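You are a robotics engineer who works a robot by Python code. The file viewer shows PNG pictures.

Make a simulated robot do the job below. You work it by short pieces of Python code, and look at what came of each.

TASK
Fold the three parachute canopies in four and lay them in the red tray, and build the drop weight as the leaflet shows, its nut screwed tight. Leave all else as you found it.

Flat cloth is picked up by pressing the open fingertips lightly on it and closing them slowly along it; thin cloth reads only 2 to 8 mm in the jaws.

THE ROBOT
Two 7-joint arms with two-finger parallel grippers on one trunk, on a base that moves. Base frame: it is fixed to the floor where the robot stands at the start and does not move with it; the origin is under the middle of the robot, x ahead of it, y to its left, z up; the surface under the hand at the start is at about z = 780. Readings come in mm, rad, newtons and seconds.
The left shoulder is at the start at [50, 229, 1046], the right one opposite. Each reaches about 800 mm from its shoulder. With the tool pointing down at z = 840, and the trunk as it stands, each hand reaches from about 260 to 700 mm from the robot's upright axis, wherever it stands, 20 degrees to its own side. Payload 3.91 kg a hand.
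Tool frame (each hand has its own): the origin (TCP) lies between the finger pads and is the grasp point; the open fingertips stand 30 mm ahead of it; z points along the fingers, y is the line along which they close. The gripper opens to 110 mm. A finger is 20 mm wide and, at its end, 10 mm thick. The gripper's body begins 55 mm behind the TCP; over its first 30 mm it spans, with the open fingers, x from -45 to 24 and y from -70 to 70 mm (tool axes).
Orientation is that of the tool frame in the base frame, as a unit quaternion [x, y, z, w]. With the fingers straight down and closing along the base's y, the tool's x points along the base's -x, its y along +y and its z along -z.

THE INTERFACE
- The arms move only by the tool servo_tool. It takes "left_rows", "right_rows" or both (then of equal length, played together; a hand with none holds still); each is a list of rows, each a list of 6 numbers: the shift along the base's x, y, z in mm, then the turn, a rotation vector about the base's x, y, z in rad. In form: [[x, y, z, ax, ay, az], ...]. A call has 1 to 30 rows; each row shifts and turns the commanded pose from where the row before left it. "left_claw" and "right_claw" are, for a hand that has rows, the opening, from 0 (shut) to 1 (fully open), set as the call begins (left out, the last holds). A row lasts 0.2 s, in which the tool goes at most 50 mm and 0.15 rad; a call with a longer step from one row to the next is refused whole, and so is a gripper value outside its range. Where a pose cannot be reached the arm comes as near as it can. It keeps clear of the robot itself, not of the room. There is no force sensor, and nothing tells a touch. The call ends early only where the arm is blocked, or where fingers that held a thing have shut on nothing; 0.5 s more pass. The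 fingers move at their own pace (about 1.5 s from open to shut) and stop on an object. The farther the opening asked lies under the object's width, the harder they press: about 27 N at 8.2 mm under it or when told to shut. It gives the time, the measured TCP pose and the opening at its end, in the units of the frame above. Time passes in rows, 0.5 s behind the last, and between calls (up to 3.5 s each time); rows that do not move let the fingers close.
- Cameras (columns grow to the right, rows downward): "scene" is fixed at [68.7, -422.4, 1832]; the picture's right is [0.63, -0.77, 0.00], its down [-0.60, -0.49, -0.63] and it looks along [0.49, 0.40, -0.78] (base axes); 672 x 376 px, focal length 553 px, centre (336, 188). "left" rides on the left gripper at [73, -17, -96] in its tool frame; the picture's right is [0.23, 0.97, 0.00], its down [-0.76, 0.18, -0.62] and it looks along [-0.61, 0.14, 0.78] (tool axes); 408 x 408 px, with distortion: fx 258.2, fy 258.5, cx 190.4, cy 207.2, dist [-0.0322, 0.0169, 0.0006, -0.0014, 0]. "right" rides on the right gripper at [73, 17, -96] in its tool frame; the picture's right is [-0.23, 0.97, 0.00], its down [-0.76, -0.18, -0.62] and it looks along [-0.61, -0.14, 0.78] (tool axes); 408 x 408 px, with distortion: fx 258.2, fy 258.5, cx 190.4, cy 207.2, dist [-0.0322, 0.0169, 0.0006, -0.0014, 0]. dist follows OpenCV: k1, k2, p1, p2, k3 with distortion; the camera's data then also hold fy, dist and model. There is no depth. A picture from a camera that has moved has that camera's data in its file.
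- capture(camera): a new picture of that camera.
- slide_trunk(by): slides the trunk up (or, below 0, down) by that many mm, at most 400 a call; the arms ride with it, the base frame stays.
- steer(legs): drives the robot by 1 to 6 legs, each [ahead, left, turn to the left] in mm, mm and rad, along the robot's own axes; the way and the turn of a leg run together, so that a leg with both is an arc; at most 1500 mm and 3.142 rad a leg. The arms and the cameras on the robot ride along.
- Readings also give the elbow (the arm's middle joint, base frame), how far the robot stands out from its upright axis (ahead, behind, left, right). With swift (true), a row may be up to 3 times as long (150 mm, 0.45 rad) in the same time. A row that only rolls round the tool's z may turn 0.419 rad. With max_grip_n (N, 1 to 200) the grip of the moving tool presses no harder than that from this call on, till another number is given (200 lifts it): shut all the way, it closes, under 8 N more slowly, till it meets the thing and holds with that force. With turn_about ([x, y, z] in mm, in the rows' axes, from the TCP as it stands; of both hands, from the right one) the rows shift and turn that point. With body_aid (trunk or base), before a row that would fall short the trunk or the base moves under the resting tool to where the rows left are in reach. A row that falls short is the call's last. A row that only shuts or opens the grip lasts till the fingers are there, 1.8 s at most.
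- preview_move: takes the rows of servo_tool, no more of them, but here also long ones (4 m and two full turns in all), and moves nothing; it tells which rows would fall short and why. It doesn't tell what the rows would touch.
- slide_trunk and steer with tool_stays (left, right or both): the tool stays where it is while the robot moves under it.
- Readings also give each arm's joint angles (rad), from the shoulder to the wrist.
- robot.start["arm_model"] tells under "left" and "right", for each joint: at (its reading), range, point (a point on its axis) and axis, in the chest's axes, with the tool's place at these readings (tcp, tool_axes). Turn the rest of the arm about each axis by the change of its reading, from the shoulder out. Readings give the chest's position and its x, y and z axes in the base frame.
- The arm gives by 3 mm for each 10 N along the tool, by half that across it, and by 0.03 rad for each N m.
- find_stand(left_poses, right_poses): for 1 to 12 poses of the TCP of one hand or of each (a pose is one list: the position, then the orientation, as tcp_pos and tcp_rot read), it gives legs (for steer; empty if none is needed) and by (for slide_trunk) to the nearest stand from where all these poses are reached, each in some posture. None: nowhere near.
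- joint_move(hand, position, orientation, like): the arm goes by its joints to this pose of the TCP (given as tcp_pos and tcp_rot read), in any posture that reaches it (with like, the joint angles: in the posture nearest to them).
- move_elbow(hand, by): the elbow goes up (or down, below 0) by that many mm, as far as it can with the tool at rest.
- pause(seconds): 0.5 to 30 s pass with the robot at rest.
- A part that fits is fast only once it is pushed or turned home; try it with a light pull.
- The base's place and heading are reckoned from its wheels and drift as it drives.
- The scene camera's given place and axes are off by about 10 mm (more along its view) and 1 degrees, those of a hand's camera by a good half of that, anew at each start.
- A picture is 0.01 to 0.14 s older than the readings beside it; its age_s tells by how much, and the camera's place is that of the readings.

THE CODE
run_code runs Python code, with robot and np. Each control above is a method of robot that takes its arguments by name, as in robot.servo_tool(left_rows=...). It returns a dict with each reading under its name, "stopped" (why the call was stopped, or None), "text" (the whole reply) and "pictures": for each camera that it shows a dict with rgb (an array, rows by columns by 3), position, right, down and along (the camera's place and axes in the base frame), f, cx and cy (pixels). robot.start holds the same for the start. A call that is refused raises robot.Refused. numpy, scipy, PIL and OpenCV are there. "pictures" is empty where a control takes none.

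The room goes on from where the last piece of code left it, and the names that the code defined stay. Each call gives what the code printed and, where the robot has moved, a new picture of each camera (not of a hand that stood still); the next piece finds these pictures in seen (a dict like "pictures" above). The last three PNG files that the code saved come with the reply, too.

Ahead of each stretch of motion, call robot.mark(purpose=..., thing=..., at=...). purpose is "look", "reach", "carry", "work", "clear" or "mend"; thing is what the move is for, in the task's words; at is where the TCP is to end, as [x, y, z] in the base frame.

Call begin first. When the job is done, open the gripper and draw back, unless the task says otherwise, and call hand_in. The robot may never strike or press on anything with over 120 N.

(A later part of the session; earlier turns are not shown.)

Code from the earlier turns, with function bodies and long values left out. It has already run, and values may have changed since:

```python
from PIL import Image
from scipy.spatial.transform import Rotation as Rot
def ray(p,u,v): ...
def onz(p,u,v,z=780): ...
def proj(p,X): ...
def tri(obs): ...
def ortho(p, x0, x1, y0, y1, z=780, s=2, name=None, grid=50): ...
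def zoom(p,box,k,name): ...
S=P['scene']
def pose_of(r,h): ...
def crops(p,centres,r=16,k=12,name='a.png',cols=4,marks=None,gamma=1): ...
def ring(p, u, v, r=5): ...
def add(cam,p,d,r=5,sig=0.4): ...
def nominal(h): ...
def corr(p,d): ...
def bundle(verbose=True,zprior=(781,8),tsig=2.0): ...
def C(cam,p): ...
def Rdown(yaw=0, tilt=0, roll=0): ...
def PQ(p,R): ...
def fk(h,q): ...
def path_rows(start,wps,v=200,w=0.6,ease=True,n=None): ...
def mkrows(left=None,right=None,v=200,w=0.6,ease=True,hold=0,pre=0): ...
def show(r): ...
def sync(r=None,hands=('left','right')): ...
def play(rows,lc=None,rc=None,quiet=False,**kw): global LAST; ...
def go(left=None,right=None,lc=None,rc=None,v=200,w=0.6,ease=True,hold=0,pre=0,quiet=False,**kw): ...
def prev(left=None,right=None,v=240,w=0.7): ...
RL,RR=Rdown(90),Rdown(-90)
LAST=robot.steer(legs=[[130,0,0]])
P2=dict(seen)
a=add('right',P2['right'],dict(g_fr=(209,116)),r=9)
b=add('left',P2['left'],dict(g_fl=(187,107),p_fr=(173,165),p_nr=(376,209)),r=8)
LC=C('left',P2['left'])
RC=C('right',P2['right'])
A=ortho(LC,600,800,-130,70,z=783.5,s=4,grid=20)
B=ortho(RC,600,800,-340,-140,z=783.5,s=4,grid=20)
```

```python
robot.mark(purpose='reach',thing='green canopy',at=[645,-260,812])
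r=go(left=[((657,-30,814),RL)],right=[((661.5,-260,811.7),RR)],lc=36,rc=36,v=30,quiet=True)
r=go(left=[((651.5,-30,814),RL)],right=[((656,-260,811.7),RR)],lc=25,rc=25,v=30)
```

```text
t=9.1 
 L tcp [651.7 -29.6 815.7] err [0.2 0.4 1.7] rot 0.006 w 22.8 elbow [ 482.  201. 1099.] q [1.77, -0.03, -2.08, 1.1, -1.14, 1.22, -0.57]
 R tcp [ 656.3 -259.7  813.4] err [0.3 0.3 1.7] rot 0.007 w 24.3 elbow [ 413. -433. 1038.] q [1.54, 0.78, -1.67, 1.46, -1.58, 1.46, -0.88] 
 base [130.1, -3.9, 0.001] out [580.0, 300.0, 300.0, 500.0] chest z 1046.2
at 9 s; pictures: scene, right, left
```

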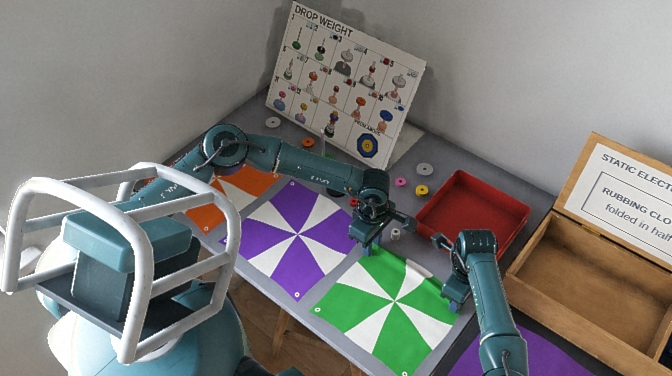

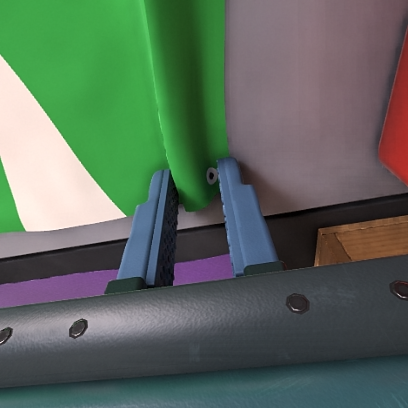

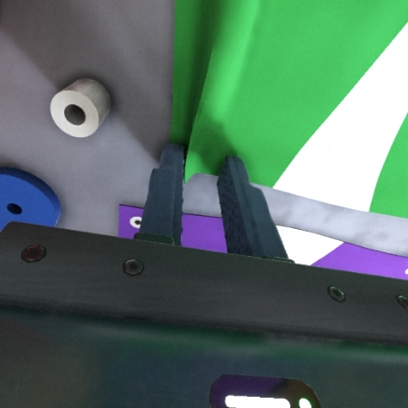

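```python
r=go(left=[((646,-30,814.3),RL)],right=[((650.5,-260,812),RR)],lc=14,rc=14,v=30,quiet=True)
r=go(left=[((641,-30,815),RL)],right=[((645.5,-260,812.7),RR)],lc=0,rc=0,v=30,hold=2)
robot.mark(purpose='work',thing='green canopy',at=[590,-260,895])
r=go(left=[((635,-30,845),RL),((615,-30,875),RL),((590,-30,895),RL)],right=[((638,-260,843),RR),((617,-260,873),RR),((591,-260,893),RR)],v=110)
```

```text
t=10.5 
 L tcp [640.7 -29.9 815.9] err [-0.3  0.1  0.9] rot 0.005 w 2.7 elbow [ 481.  206. 1104.] q [1.79, -0.02, -2.08, 1.16, -1.14, 1.21, -0.53]
 R tcp [ 645.4 -259.9  813.6] err [-0.1  0.1  0.9] rot 0.004 w 9.0 elbow [ 407. -440. 1038.] q [1.54, 0.81, -1.67, 1.52, -1.58, 1.45, -0.86] 
 base [130.1, -3.9, 0.001] out [570.0, 300.0, 300.0, 510.0] chest z 1046.2
t=12.2 
 L tcp [590.4 -29.5 895.2] err [0.4 0.5 0.2] rot 0.005 w 2.6 elbow [ 463.  231. 1167.] q [2.0, 0.07, -2.01, 1.43, -1.07, 1.26, -0.39]
 R tcp [ 591.5 -260.5  893.6] err [ 0.5 -0.5  0.6] rot 0.004 w 9.0 elbow [ 375. -469. 1071.] q [1.7, 0.95, -1.62, 1.78, -1.49, 1.61, -0.74] 
 base [130.2, -3.9, 0.003] out [520.0, 300.0, 300.0, 530.0] chest z 1046.3
at 12 s; pictures: scene, right, left
```

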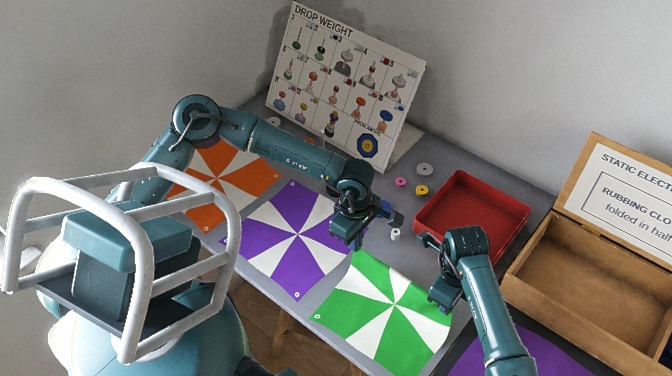

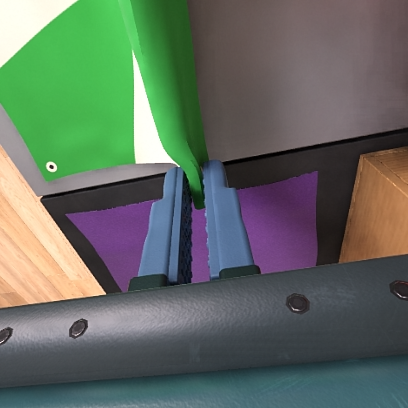

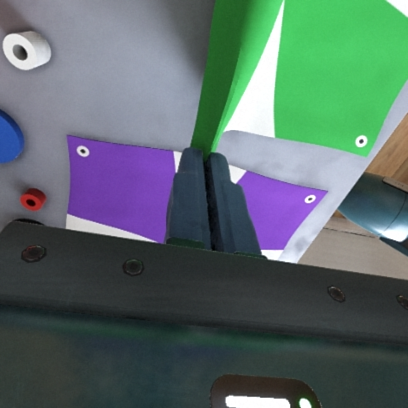

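```python
def Ry(d): return Rot.from_euler('y',-d,degrees=True).as_matrix()   # d>0: fingers point to +x
def Rx(d): return Rot.from_euler('x',d,degrees=True).as_matrix()    # d>0: fingers point to +y
def tip(p,R): return (np.array(p,float)-30*R[:,2],R)
P3=dict(seen)
print(onz(C('left',P3['left']),*ring(P3['left'],361,141,9),785.5),onz(C('right',P3['right']),*ring(P3['right'],51,167,8),783.5))
arc=[(560,66,6),(530,50,15),(508,28,22),(499,14,25)]
Lw=[tip((x-1,-30,785.8+h),Ry(t)@RL) for x,h,t in arc]; Rw=[tip((x+2,-260,783.5+h),Ry(t)@RR) for x,h,t in arc]
r=prev(Lw,Rw)
if 'every row' in r['text']:
    robot.mark(purpose='work',thing='green canopy',at=Rw[-1][0].tolist())
    r=go(Lw,Rw,v=90)
```

```text
[447.2 -40.6 785.5] [ 458.8 -268.7  783.5]
every row is in reach
t=14.6 
 L tcp [486.4 -29.8 827.8] err [1.1 0.2 0.8] rot 0.003 w 2.6 elbow [ 429.  173. 1220.] q [2.21, -0.13, -2.2, 2.06, -1.7, 0.9, 0.59]
 R tcp [ 488.5 -260.3  824.5] err [ 0.2 -0.3 -0.2] rot 0.003 w 8.8 elbow [ 272. -526. 1038.] q [1.51, 1.33, -1.73, 2.48, -2.17, 1.28, -0.32] 
 base [130.2, -3.8, 0.003] out [380.0, 300.0, 300.0, 590.0] chest z 1046.9
at 15 s; pictures: scene, right, left
```

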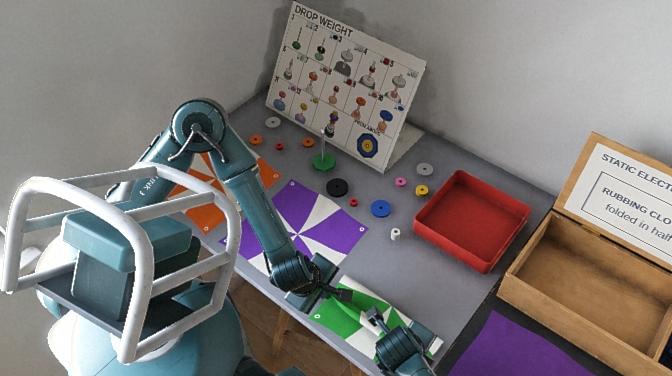

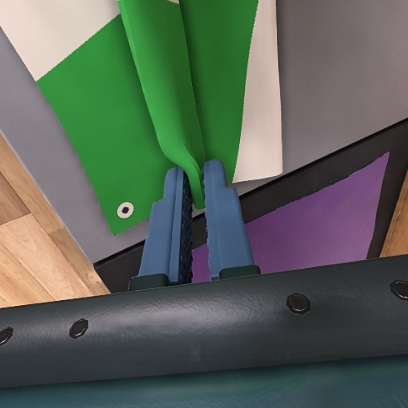

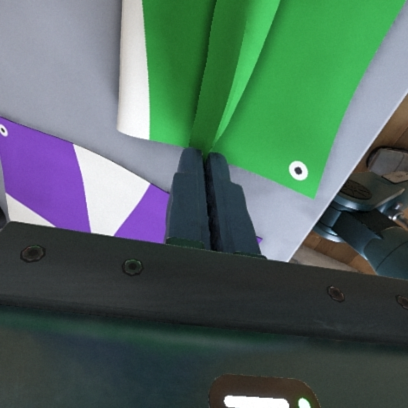

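```python
P4=dict(seen);LC=C('left',P4['left']);RC=C('right',P4['right'])
A=ortho(LC,400,620,-150,50,z=785.5,s=4,grid=20);B=ortho(RC,400,620,-340,-140,z=783.5,s=4,grid=20)
Image.fromarray(np.hstack([A,B])).save('a.png')
print(onz(LC,*ring(P4['left'],298,171,12),785.5),onz(RC,*ring(P4['right'],125,210,11),783.5))
```

```text
[448.1 -42.2 785.5] [ 458.2 -269.2  783.5]
at 15 s; pictures: a.png
```

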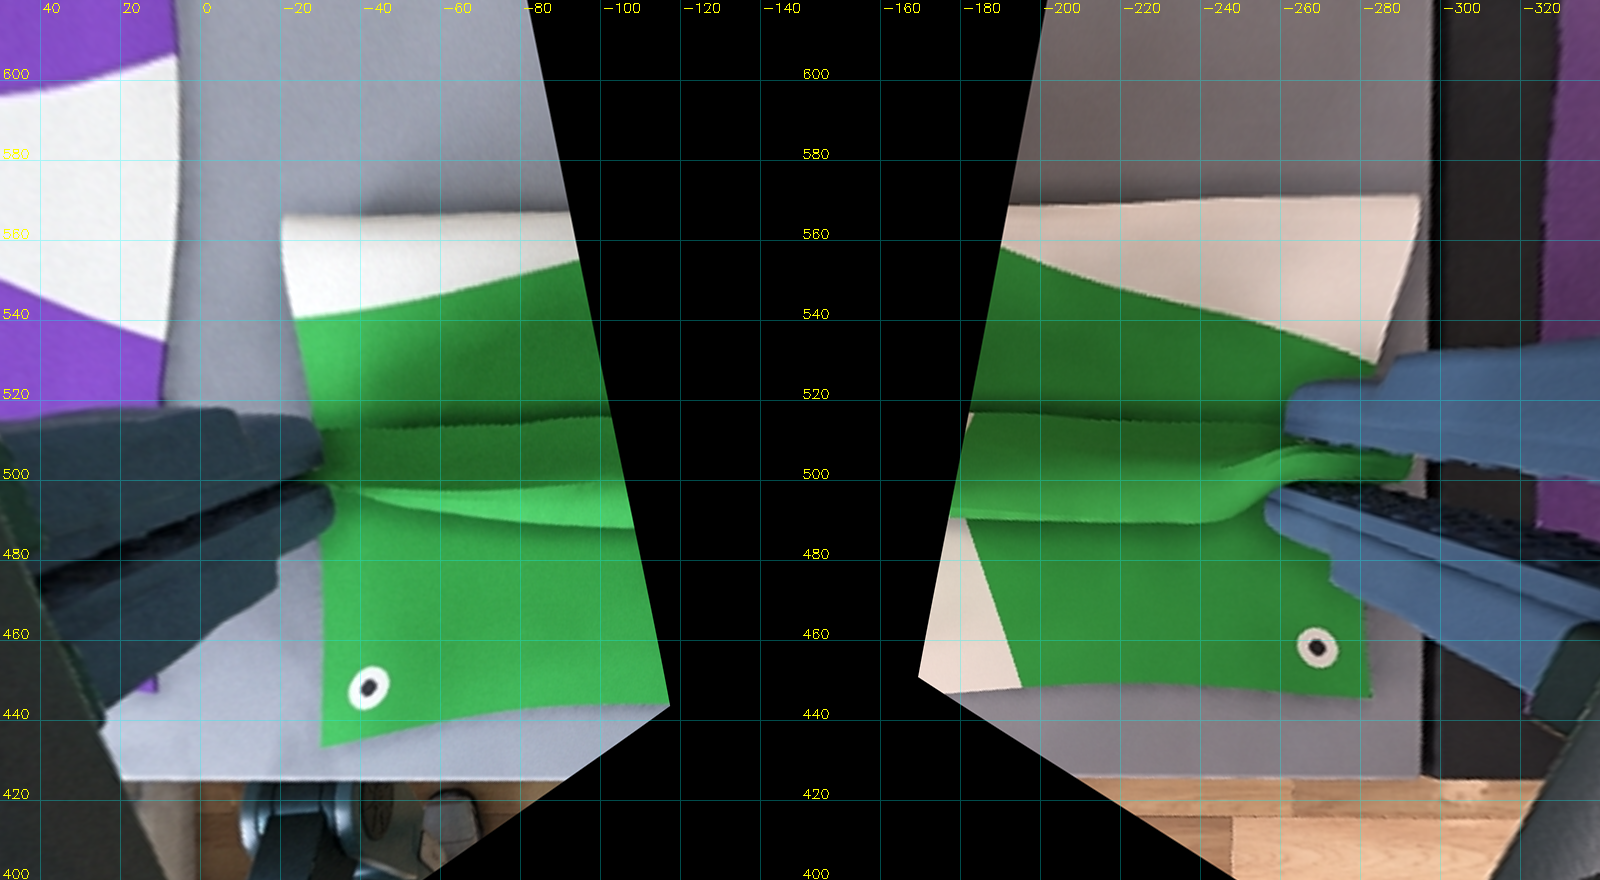

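```python
RLt,RRt=Ry(25)@RL,Ry(25)@RR
robot.mark(purpose='work',thing='green canopy',at=[486,-268,823])
r=go([tip((488,-41,785.8+13),RLt)],[tip((498,-268,783.5+13),RRt)],v=50,quiet=True)
robot.mark(purpose='clear',thing='green canopy',at=[495,-268,885])
r=go([tip((485,-41,785.8+25),RLt),tip((490,-41,785.8+70),Ry(10)@RL)],[tip((495,-268,783.5+25),RRt),tip((500,-268,783.5+70),Ry(10)@RR)],lc=46,rc=46,v=90,pre=1)
```

```text
t=17.7 
 L tcp [485.3 -40.4 885.8] err [0.5 0.6 0.5] rot 0.004 w 46.2 elbow [ 437.  224. 1216.] q [2.18, 0.04, -2.02, 1.91, -1.25, 1.05, 0.11]
 R tcp [ 494.8 -268.2  883.3] err [ 0.  -0.2  0.3] rot 0.004 w 45.7 elbow [ 295. -517. 1057.] q [1.66, 1.25, -1.58, 2.29, -1.65, 1.52, -0.52] 
 base [130.1, -3.9, 0.001] out [410.0, 300.0, 300.0, 580.0] chest z 1046.9
at 18 s; pictures: scene, right, left
```

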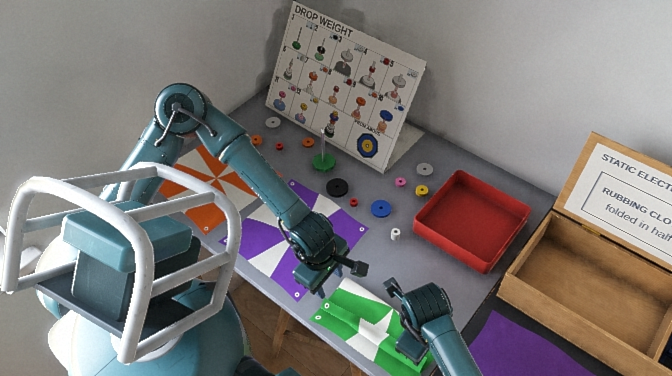

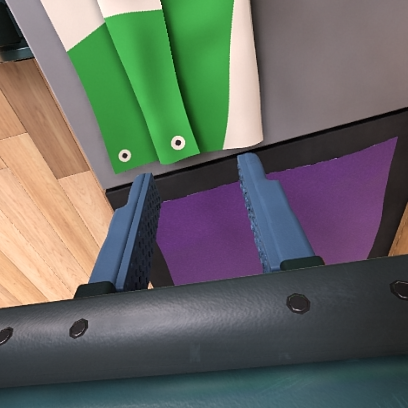

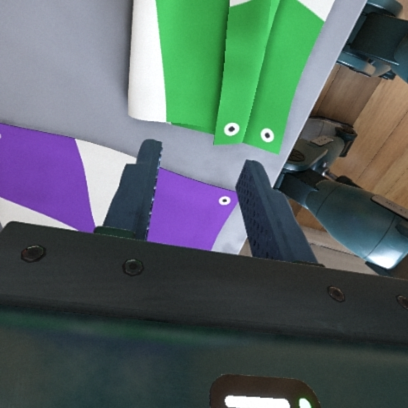

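```python
P5=dict(seen);LC=C('left',P5['left']);RC=C('right',P5['right'])
A=ortho(LC,400,620,-150,50,z=790,s=4,grid=20);B=ortho(RC,400,620,-340,-140,z=788,s=4,grid=20)
Image.fromarray(np.hstack([A,B])).save('a.png')
im=np.hstack([P5['right']['rgb'][:204,50:280],P5['left']['rgb'][:204,110:340]]);Image.fromarray(im).resize((1840,816),Image.LANCZOS).save('b.png')
zoom(P5['scene'],(300,260,440,376),9,'c.png')
```

```text
at 18 s; pictures: a.png, b.png, c.png
```

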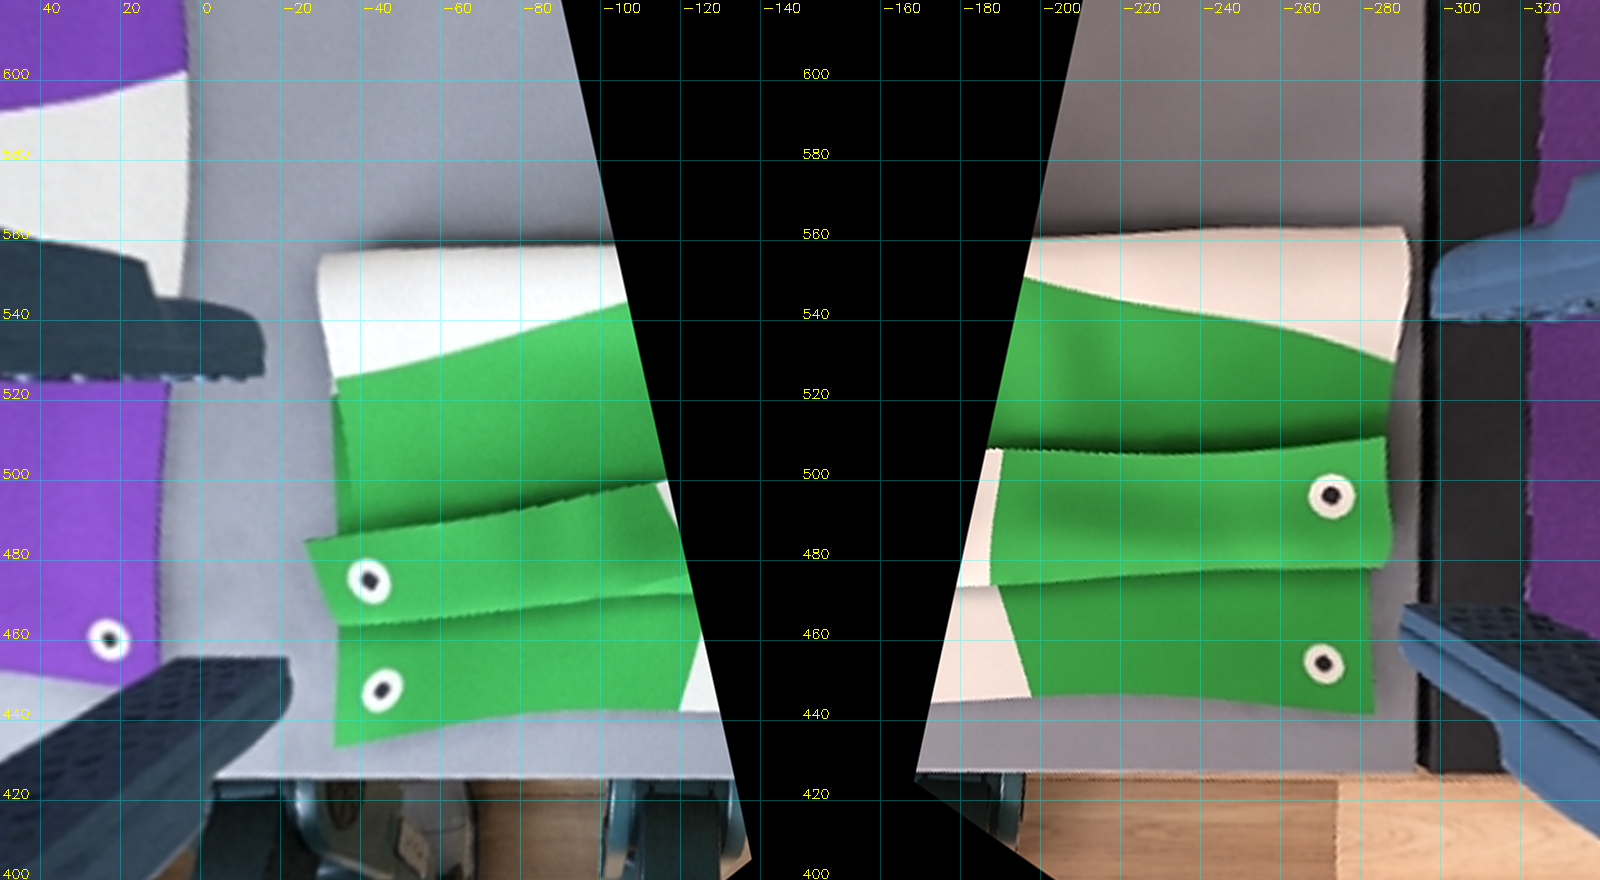

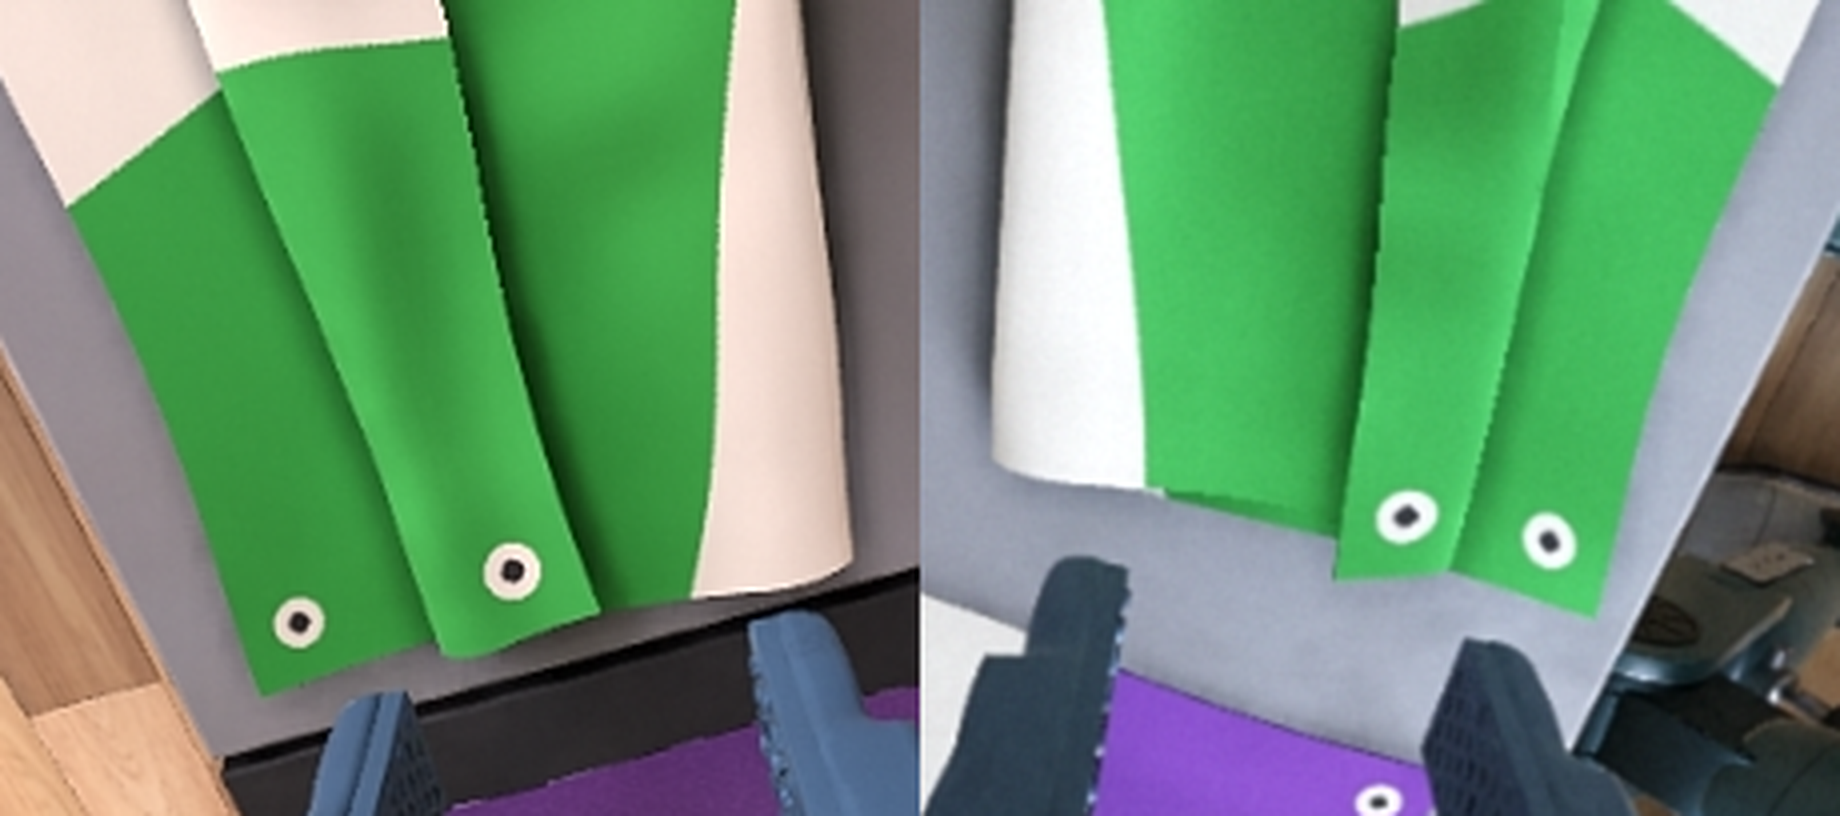

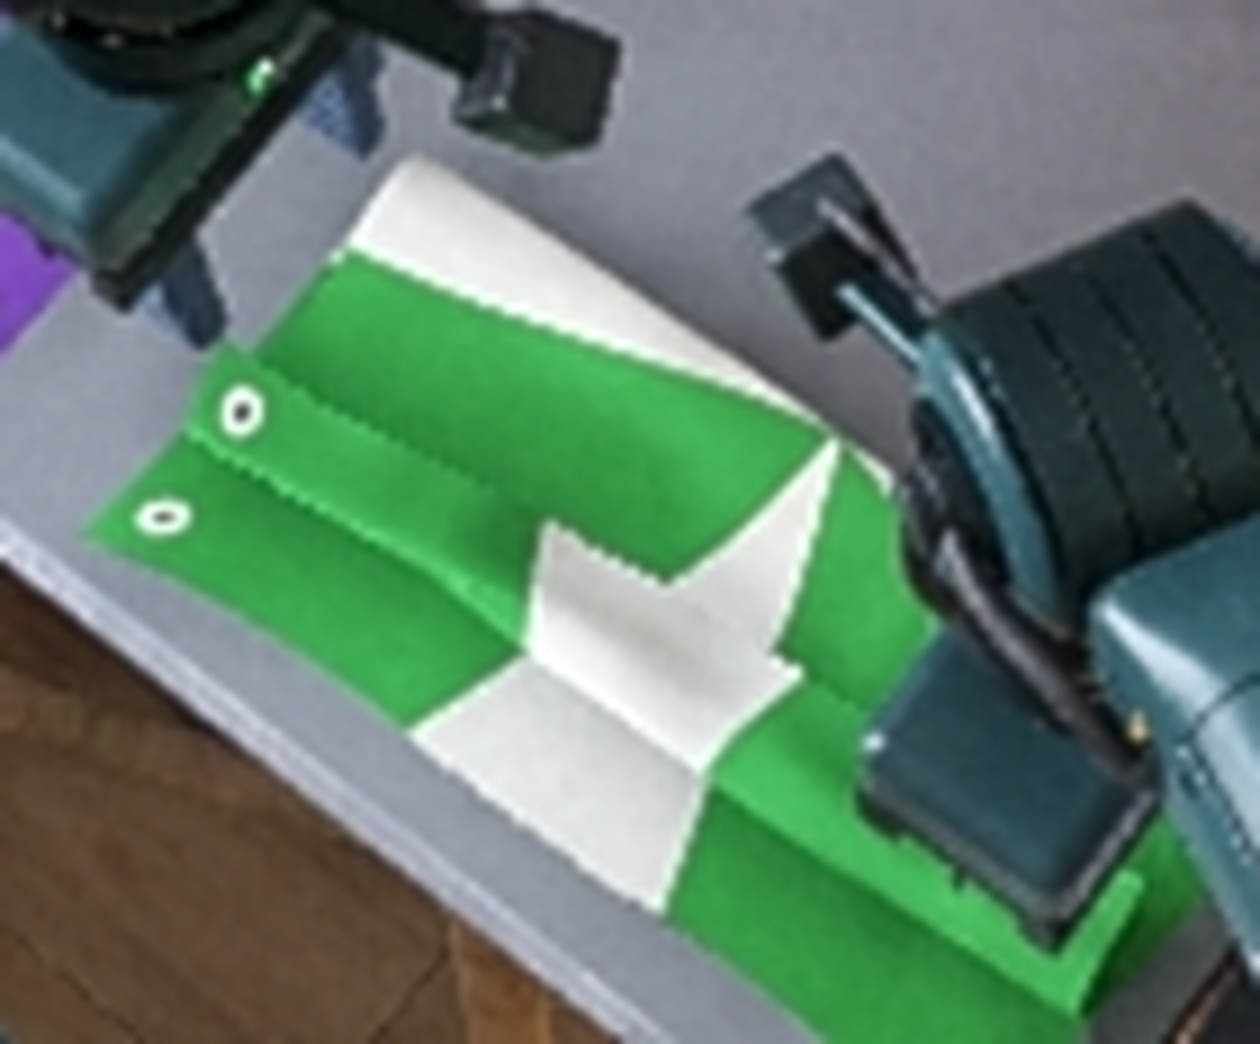

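```python
SC5=C('scene',P5['scene'])
print(tri([(LC,*ring(P5['left'],231,129,9)),(SC5,*ring(P5['scene'],326.5,305.3,3))]))
print(tri([(LC,*ring(P5['left'],267,135,9)),(SC5,*ring(P5['scene'],317.7,317,3))]))
print('corner',tri([(LC,213.5,144.3),(SC5,324.5,297.7)]))
print('white R',tri([(RC,161.3,9.3),(SC5,388.7,334.5)]), 'white L',tri([(LC,229.5,6),(SC5,360.5,317.3)]))
RLb,RRb=Ry(-12)@RL,Ry(-12)@RR
Lw=[tip((520,-52,785.8+40),RLb),tip((515,-52,785.8+5),RLb),tip((480,-52,785.8+5),RLb),tip((450,-52,785.8+7),RLb)]
Rw=[tip((534,-260,783.5+40),RRb),tip((530,-260,783.5+5),RRb),tip((495,-260,783.5+5),RRb),tip((460,-260,783.5+7),RRb)]
r=prev(Lw,Rw)
```

```text
(array([475. , -44.1, 791.6]), [array([ 0.4, -1.5]), array([-0.4, -0.4])])
(array([446. , -44. , 782.2]), [array([ 0.4, -1.2]), array([-0.4, -0.3])])
corner (array([484.3, -31.1, 797. ]), [array([ 0.9, -2.1]), array([-0.5, -0.7])])
white R (array([ 505.7, -188.5,  789.6]), [array([-3.9, -4.5]), array([1.5, 0.1])]) white L (array([ 500.4, -115.1,  783.1]), [array([-0.9, -2.4]), array([-0.6,  0. ])])
every row is in reach
at 18 s; pictures: scene
```

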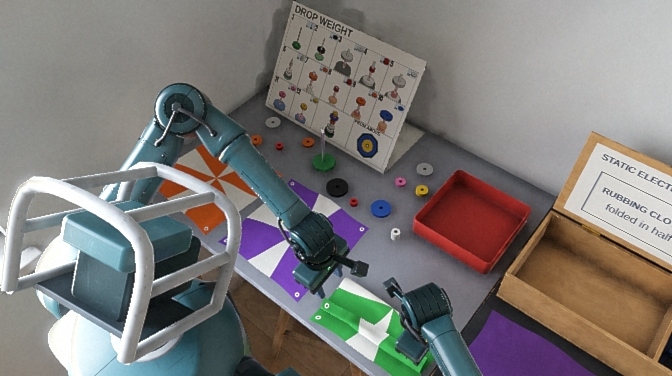

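```python
robot.mark(purpose='mend',thing='green canopy',at=[490,-260,818])
RLb,RRb=Ry(-8)@RL,Ry(-8)@RR
r=go([tip((514,-50,785.8+35),RLb),tip((508,-50,785.8+5),RLb)],[tip((531,-262,783.5+35),RRb),tip((526,-262,783.5+5),RRb)],lc=0,rc=0,v=90,quiet=True)
r=go([tip((480,-50,785.8+4.5),RLb)],[tip((492,-262,783.5+4.5),RRb)],v=50)
```

```text
t=20.9 
 L tcp [485.  -49.9 820. ] err [ 0.8  0.1 -0. ] rot 0.005 w 0.0 elbow [ 473.  216. 1142.] q [1.91, 0.02, -2.05, 1.68, -1.09, 1.11, -0.14]
 R tcp [ 497.  -261.8  817.8] err [0.8 0.2 0.1] rot 0.002 w 0.0 elbow [ 339. -496. 1046.] q [1.58, 1.09, -1.73, 2.06, -1.52, 1.52, -0.61] 
 base [130.1, -3.8, 0.003] out [440.0, 300.0, 300.0, 560.0] chest z 1047.1
at 21 s; pictures: scene, right, left
```

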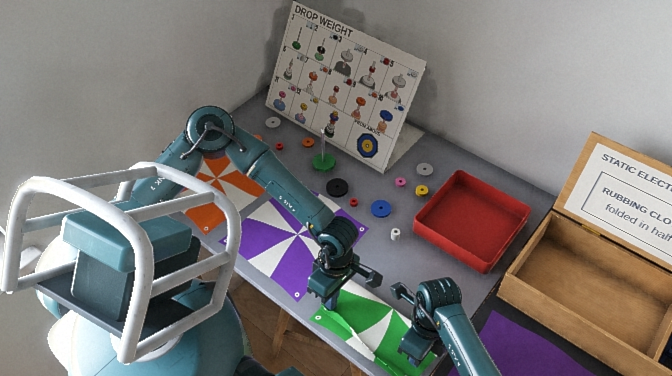

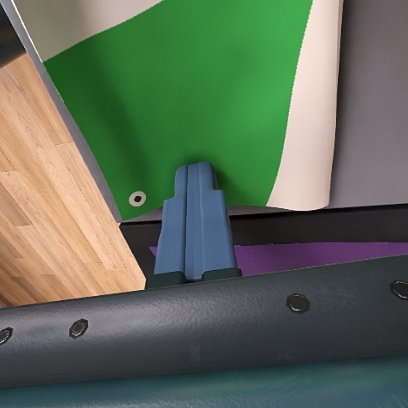

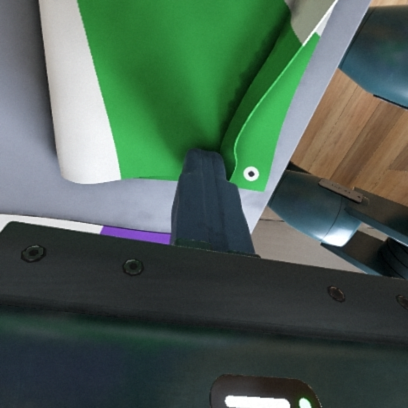

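```python
robot.mark(purpose='mend',thing='green canopy',at=[462,-50,822])
r=go([tip((458,-50,785.8+6),RLb)],None,v=50,quiet=True)
robot.mark(purpose='reach',thing='green canopy',at=[497,-255,880])
R0=Rdown(0)
Lw=[((466,-50,860),RL),((560,80,910),RL),((655,240,905),RL)]
Rw=[((497,-262,850),RR),((510,-255,885),R0)]
r=prev(Lw,Rw)
r=go(Lw,Rw,lc=36,rc=42,v=200,w=0.7,pre=0)
```

```text
every row is in reach
t=25.5 
 L tcp [656.4 240.6 904.7] err [ 1.4  0.6 -0.3] rot 0.002 w 36.0 elbow [ 410.  403. 1153.] q [2.05, 0.65, -2.16, 1.45, -1.15, 1.35, -0.93]
 R tcp [ 510.7 -254.9  884.4] err [ 0.7  0.1 -0.6] rot 0.006 w 42.3 elbow [ 334. -498. 1064.] q [1.69, 1.11, -1.61, 2.11, -1.49, 1.6, -2.14] 
 base [130.1, -3.9, 0.003] out [580.0, 300.0, 480.0, 560.0] chest z 1045.8
at 26 s; pictures: scene, right, left
```

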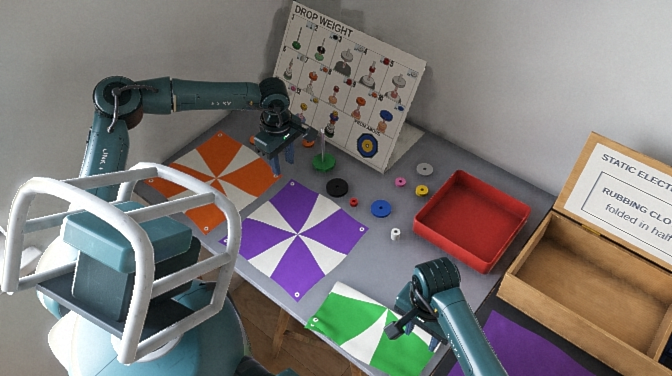

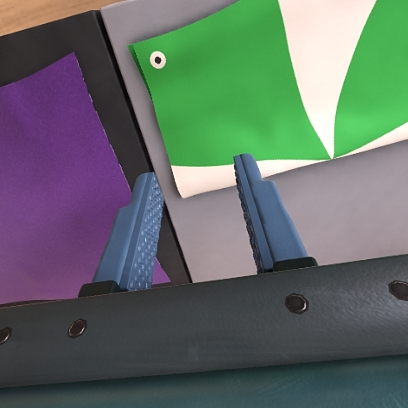

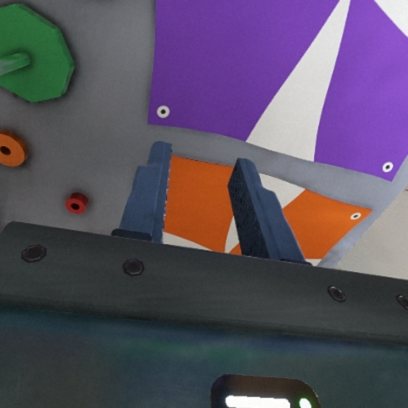

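```python
P6=dict(seen);LC=C('left',P6['left']);RC=C('right',P6['right']);SC6=C('scene',P6['scene'])
A=ortho(SC6,400,620,-320,0,z=785,s=3,grid=20);B=ortho(RC,400,620,-320,-100,z=786,s=3,grid=20)
Image.fromarray(np.hstack([A,B])).save('a.png')
```

```text
at 26 s; pictures: a.png
```

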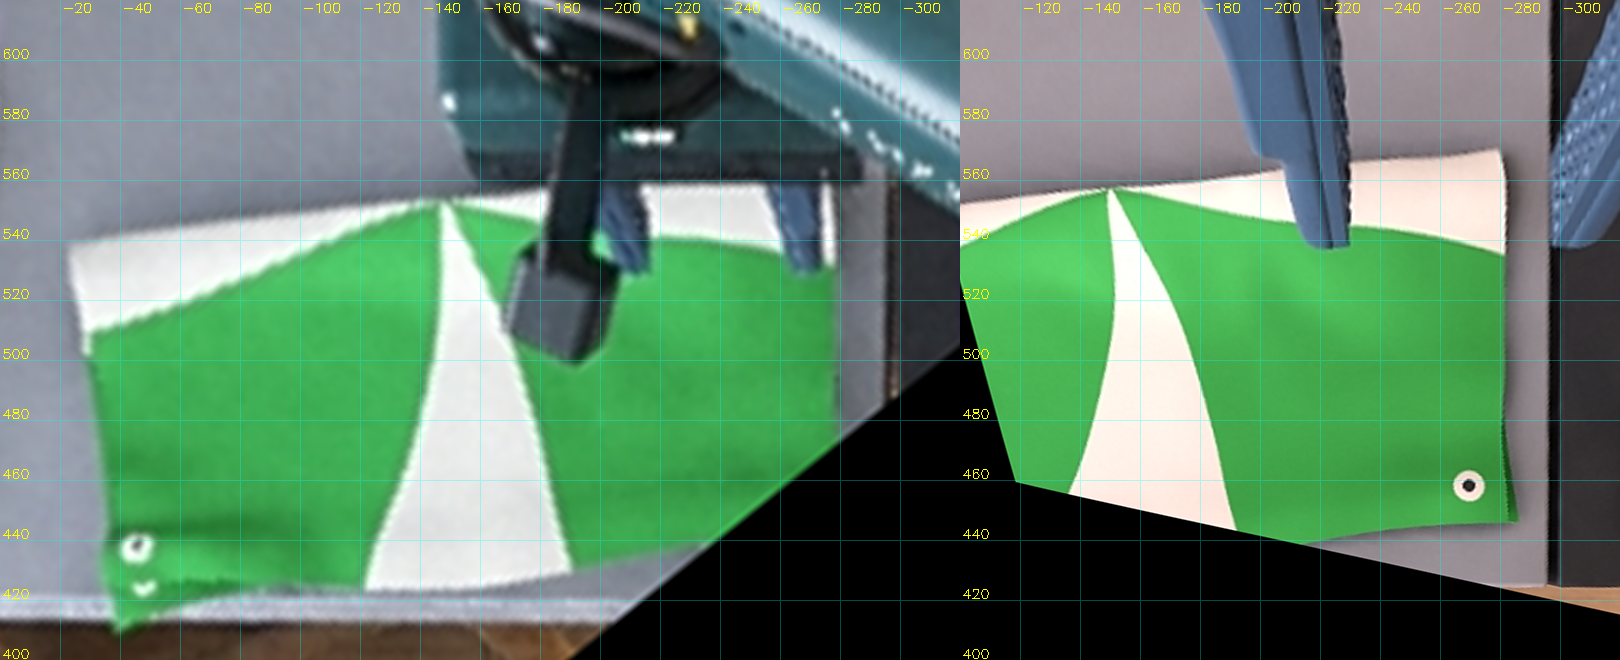

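```python
robot.mark(purpose='reach',thing='green canopy',at=[502,-256,813])
r=go(None,[((502,-256,850),R0),((502,-256,820),R0)],v=120,quiet=True)
r=go(None,[((502,-256,812.5),R0)],v=25,hold=1)
```

```text
t=27.4 
 L tcp [656.1 240.5 905. ] err [1.1 0.5 0. ] rot 0.003 w 36.0 elbow [ 410.  402. 1154.] q [2.05, 0.65, -2.16, 1.45, -1.15, 1.35, -0.93]
 R tcp [ 502.7 -256.   813.8] err [0.7 0.  1.3] rot 0.007 w 42.3 elbow [ 331. -500. 1039.] q [1.54, 1.12, -1.69, 2.14, -1.66, 1.46, -2.12] 
 base [130.1, -3.8, 0.003] out [580.0, 300.0, 480.0, 560.0] chest z 1045.9
at 27 s; pictures: scene, right
```

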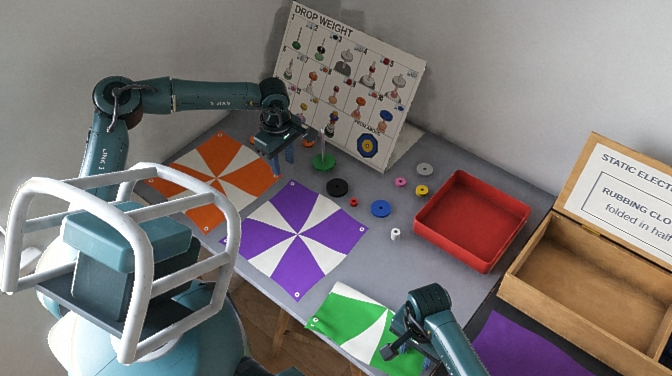

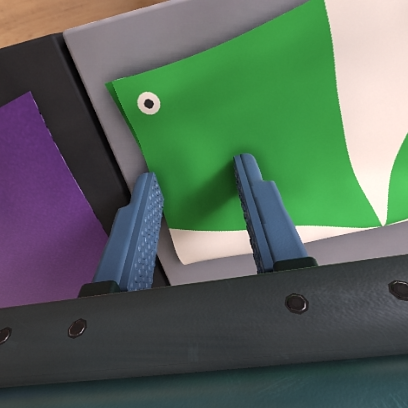

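```python
r=go(None,[((502,-251,812.0),R0)],rc=32,v=30,quiet=True)
r=go(None,[((502,-246,812.0),R0)],rc=22,v=30)
zoom(robot.capture(camera='right')['pictures']['right'],(70,40,330,300),4,'a.png')
```

```text
t=29.1 
 L tcp [656.  240.6 904.9] err [ 1.   0.6 -0.1] rot 0.003 w 36.0 elbow [ 410.  403. 1154.] q [2.05, 0.65, -2.16, 1.45, -1.15, 1.35, -0.93]
 R tcp [ 503.3 -245.8  813.5] err [1.3 0.2 1.5] rot 0.003 w 19.7 elbow [ 339. -495. 1038.] q [1.54, 1.09, -1.68, 2.14, -1.66, 1.46, -2.09] 
 base [130.1, -3.9, 0.001] out [580.0, 300.0, 480.0, 560.0] chest z 1045.8
at 29 s; pictures: scene, right, a.png
```

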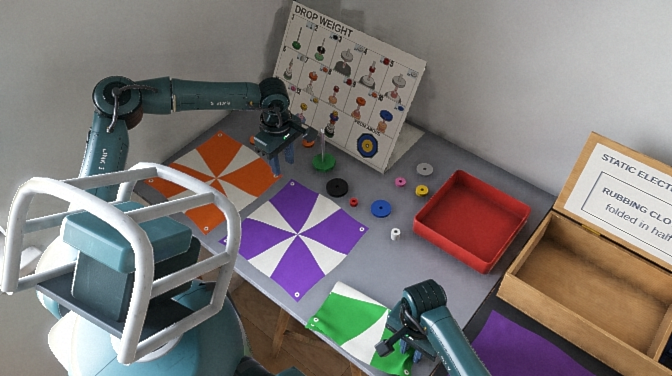

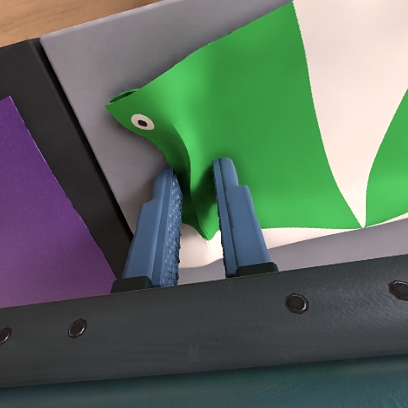

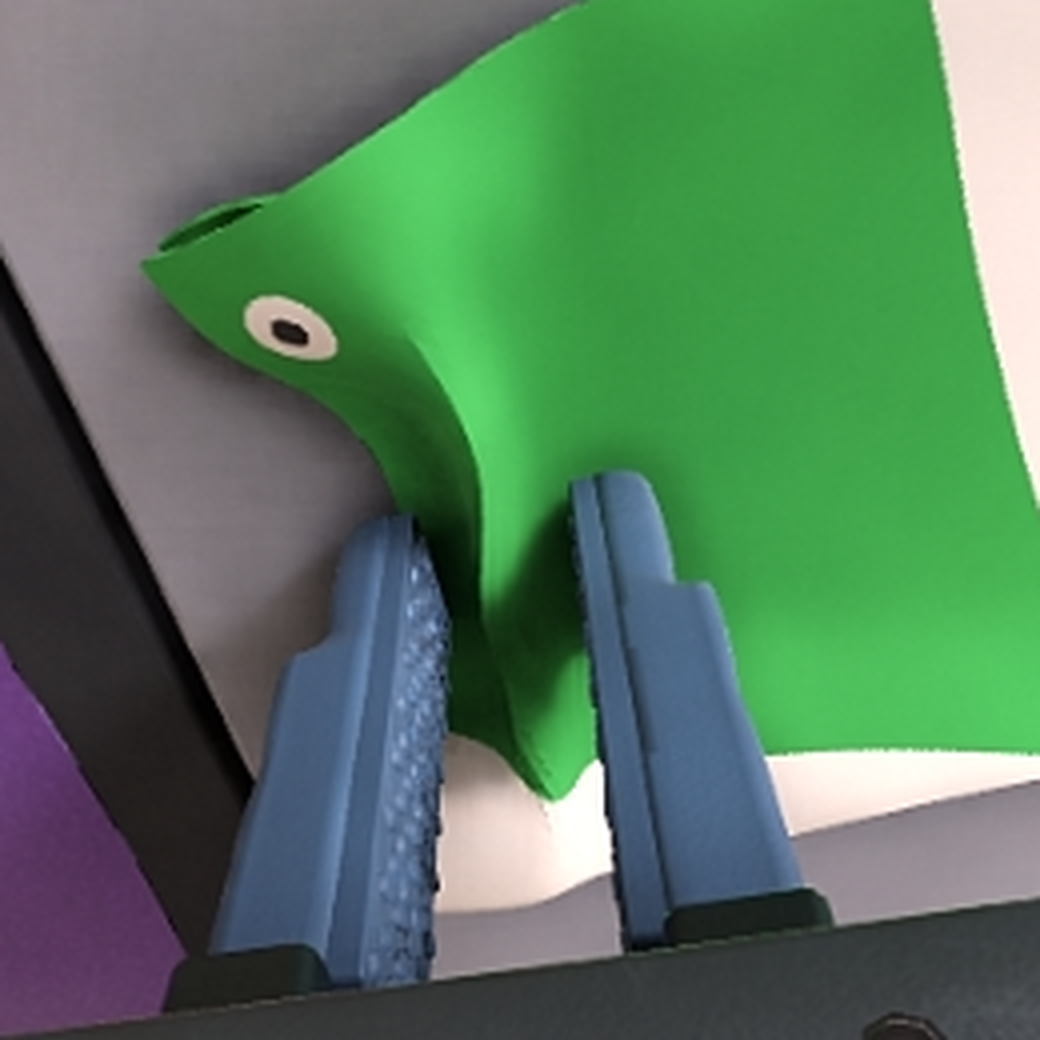

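```python
r=go(None,[((502,-242,812.3),R0)],rc=14,v=30,quiet=True)
r=go(None,[((502,-237,813),R0)],rc=0,v=30,hold=2)
ZR=783.5
arc=[(502,-232,24,0),(500,-212,50,1),(497,-180,66,2.5),(494,-145,66,4),(491,-112,46,6),(489,-88,22,7),(489,-84,14,7)]
Rw=[tip((x,y,ZR+h),Rdown(a)) for x,y,h,a in arc]
robot.mark(purpose='work',thing='green canopy',at=Rw[-1][0].tolist())
r=go(None,Rw,v=90)
P7=robot.capture(camera='right')['pictures']['right']
ortho(C('right',P7),380,620,-220,40,z=786,s=4,grid=20,name='a.png');
```

```text
t=30.6 
 L tcp [656.1 240.5 905. ] err [1.1 0.5 0. ] rot 0.002 w 36.0 elbow [ 410.  403. 1154.] q [2.05, 0.65, -2.16, 1.45, -1.15, 1.35, -0.93]
 R tcp [ 502.5 -236.9  814.1] err [0.5 0.1 1.1] rot 0.004 w 4.9 elbow [ 346. -491. 1042.] q [1.57, 1.06, -1.72, 2.14, -1.66, 1.45, -2.05] 
 base [130.2, -3.8, 0.003] out [580.0, 300.0, 480.0, 550.0] chest z 1045.7
t=33.6 
 L tcp [656.2 240.6 904.8] err [ 1.2  0.6 -0.2] rot 0.002 w 36.0 elbow [ 410.  403. 1155.] q [2.04, 0.65, -2.16, 1.46, -1.16, 1.34, -0.93]
 R tcp [489.3 -83.8 826.8] err [ 0.3  0.2 -0.7] rot 0.004 w 4.9 elbow [ 450. -381. 1046.] q [1.57, 0.57, -1.68, 2.07, -1.62, 1.48, -1.76] 
 base [130.1, -3.9, 0.001] out [580.0, 300.0, 480.0, 440.0] chest z 1047.1
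at 34 s; pictures: scene, right, a.png
```

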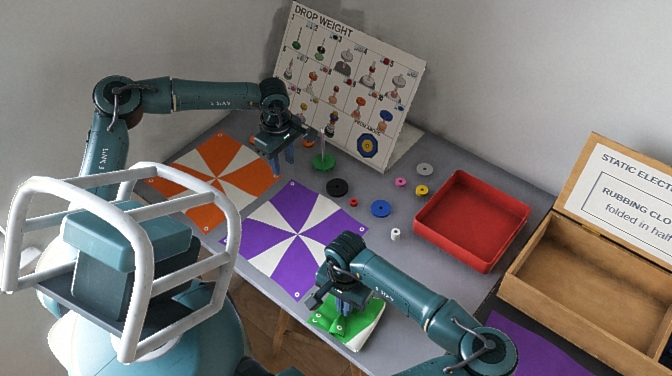

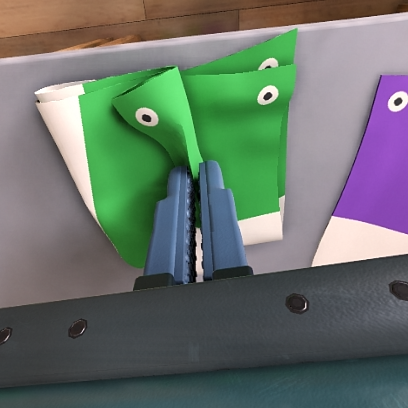

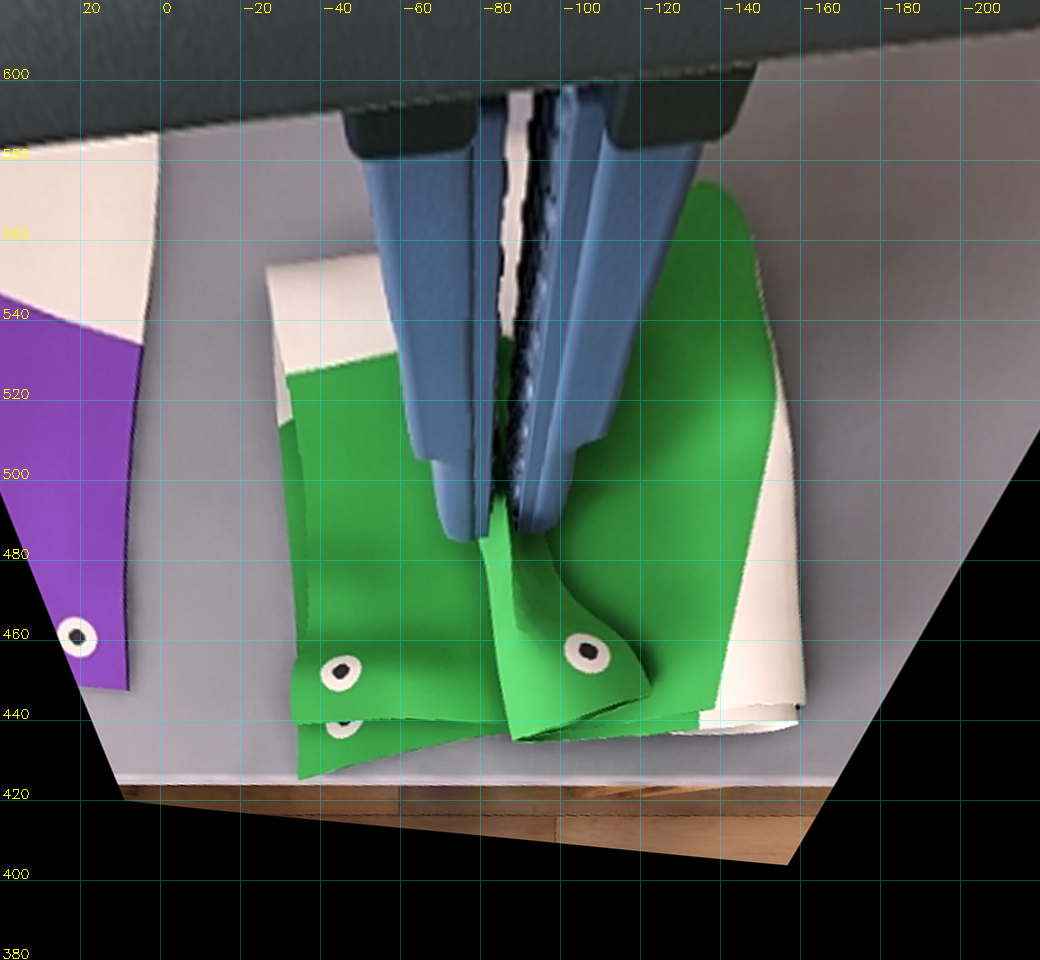

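```python
Rs=Rx(12)@Rdown(7)
robot.mark(purpose='work',thing='green canopy',at=[489,-88,840])
r=go(None,[tip((487,-82,ZR+24),Rs)],rc=80,v=30,w=0.25,hold=1)
zoom(robot.capture(camera='right')['pictures']['right'],(10,0,370,300),3,'a.png')
```

```text
t=35.2 
 L tcp [656.3 240.7 904.7] err [ 1.3  0.7 -0.3] rot 0.002 w 36.0 elbow [ 410.  403. 1154.] q [2.04, 0.65, -2.16, 1.46, -1.16, 1.34, -0.93]
 R tcp [487.9 -87.9 836.4] err [ 0.9  0.3 -0.4] rot 0.002 w 79.6 elbow [ 423. -421. 1035.] q [1.52, 0.73, -1.61, 2.14, -1.61, 1.33, -1.85] 
 base [130.1, -3.8, 0.003] out [580.0, 300.0, 480.0, 480.0] chest z 1047.1
at 35 s; pictures: scene, right, a.png
```

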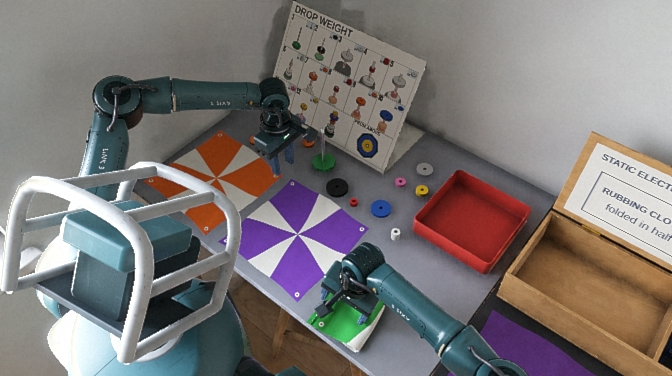

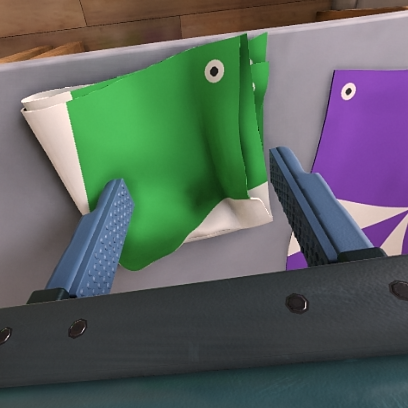

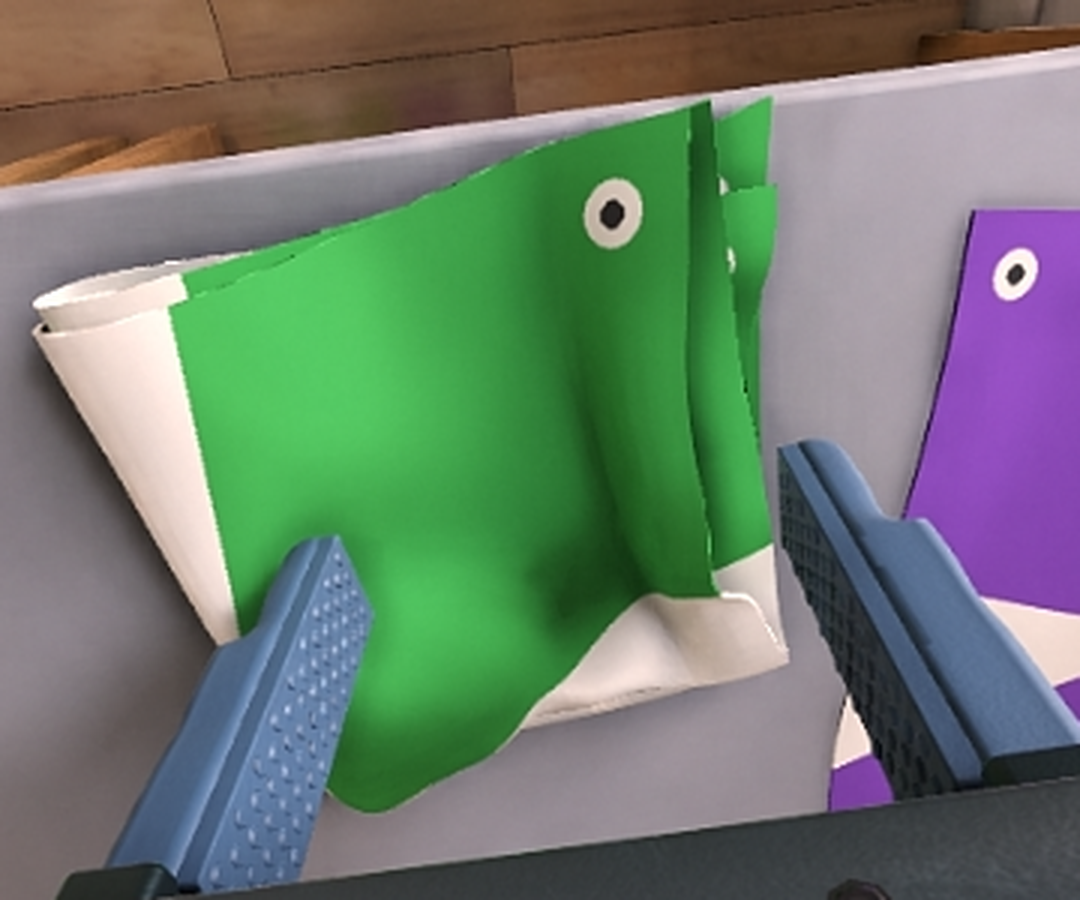

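```python
P8=dict(seen);RC=C('right',P8['right'])
A=ortho(RC,400,600,-200,0,z=786,s=4,grid=20);B=ortho(RC,400,600,-200,0,z=800,s=4,grid=20)
Image.fromarray(np.hstack([A,B])).save('a.png')
Rg=Rdown(4,22)
Rw=[tip((488,-75,ZR+30),Rg),tip((488,-75,ZR+5),Rg),tip((490,-130,ZR+130),Rg),tip((835,-215,ZR+150),Rdown(-3,24)),tip((835,-150,ZR+15),Rdown(-3,24))]
r=prev(None,Rw)
```

```text
every row is in reach
at 35 s; pictures: scene, a.png
```

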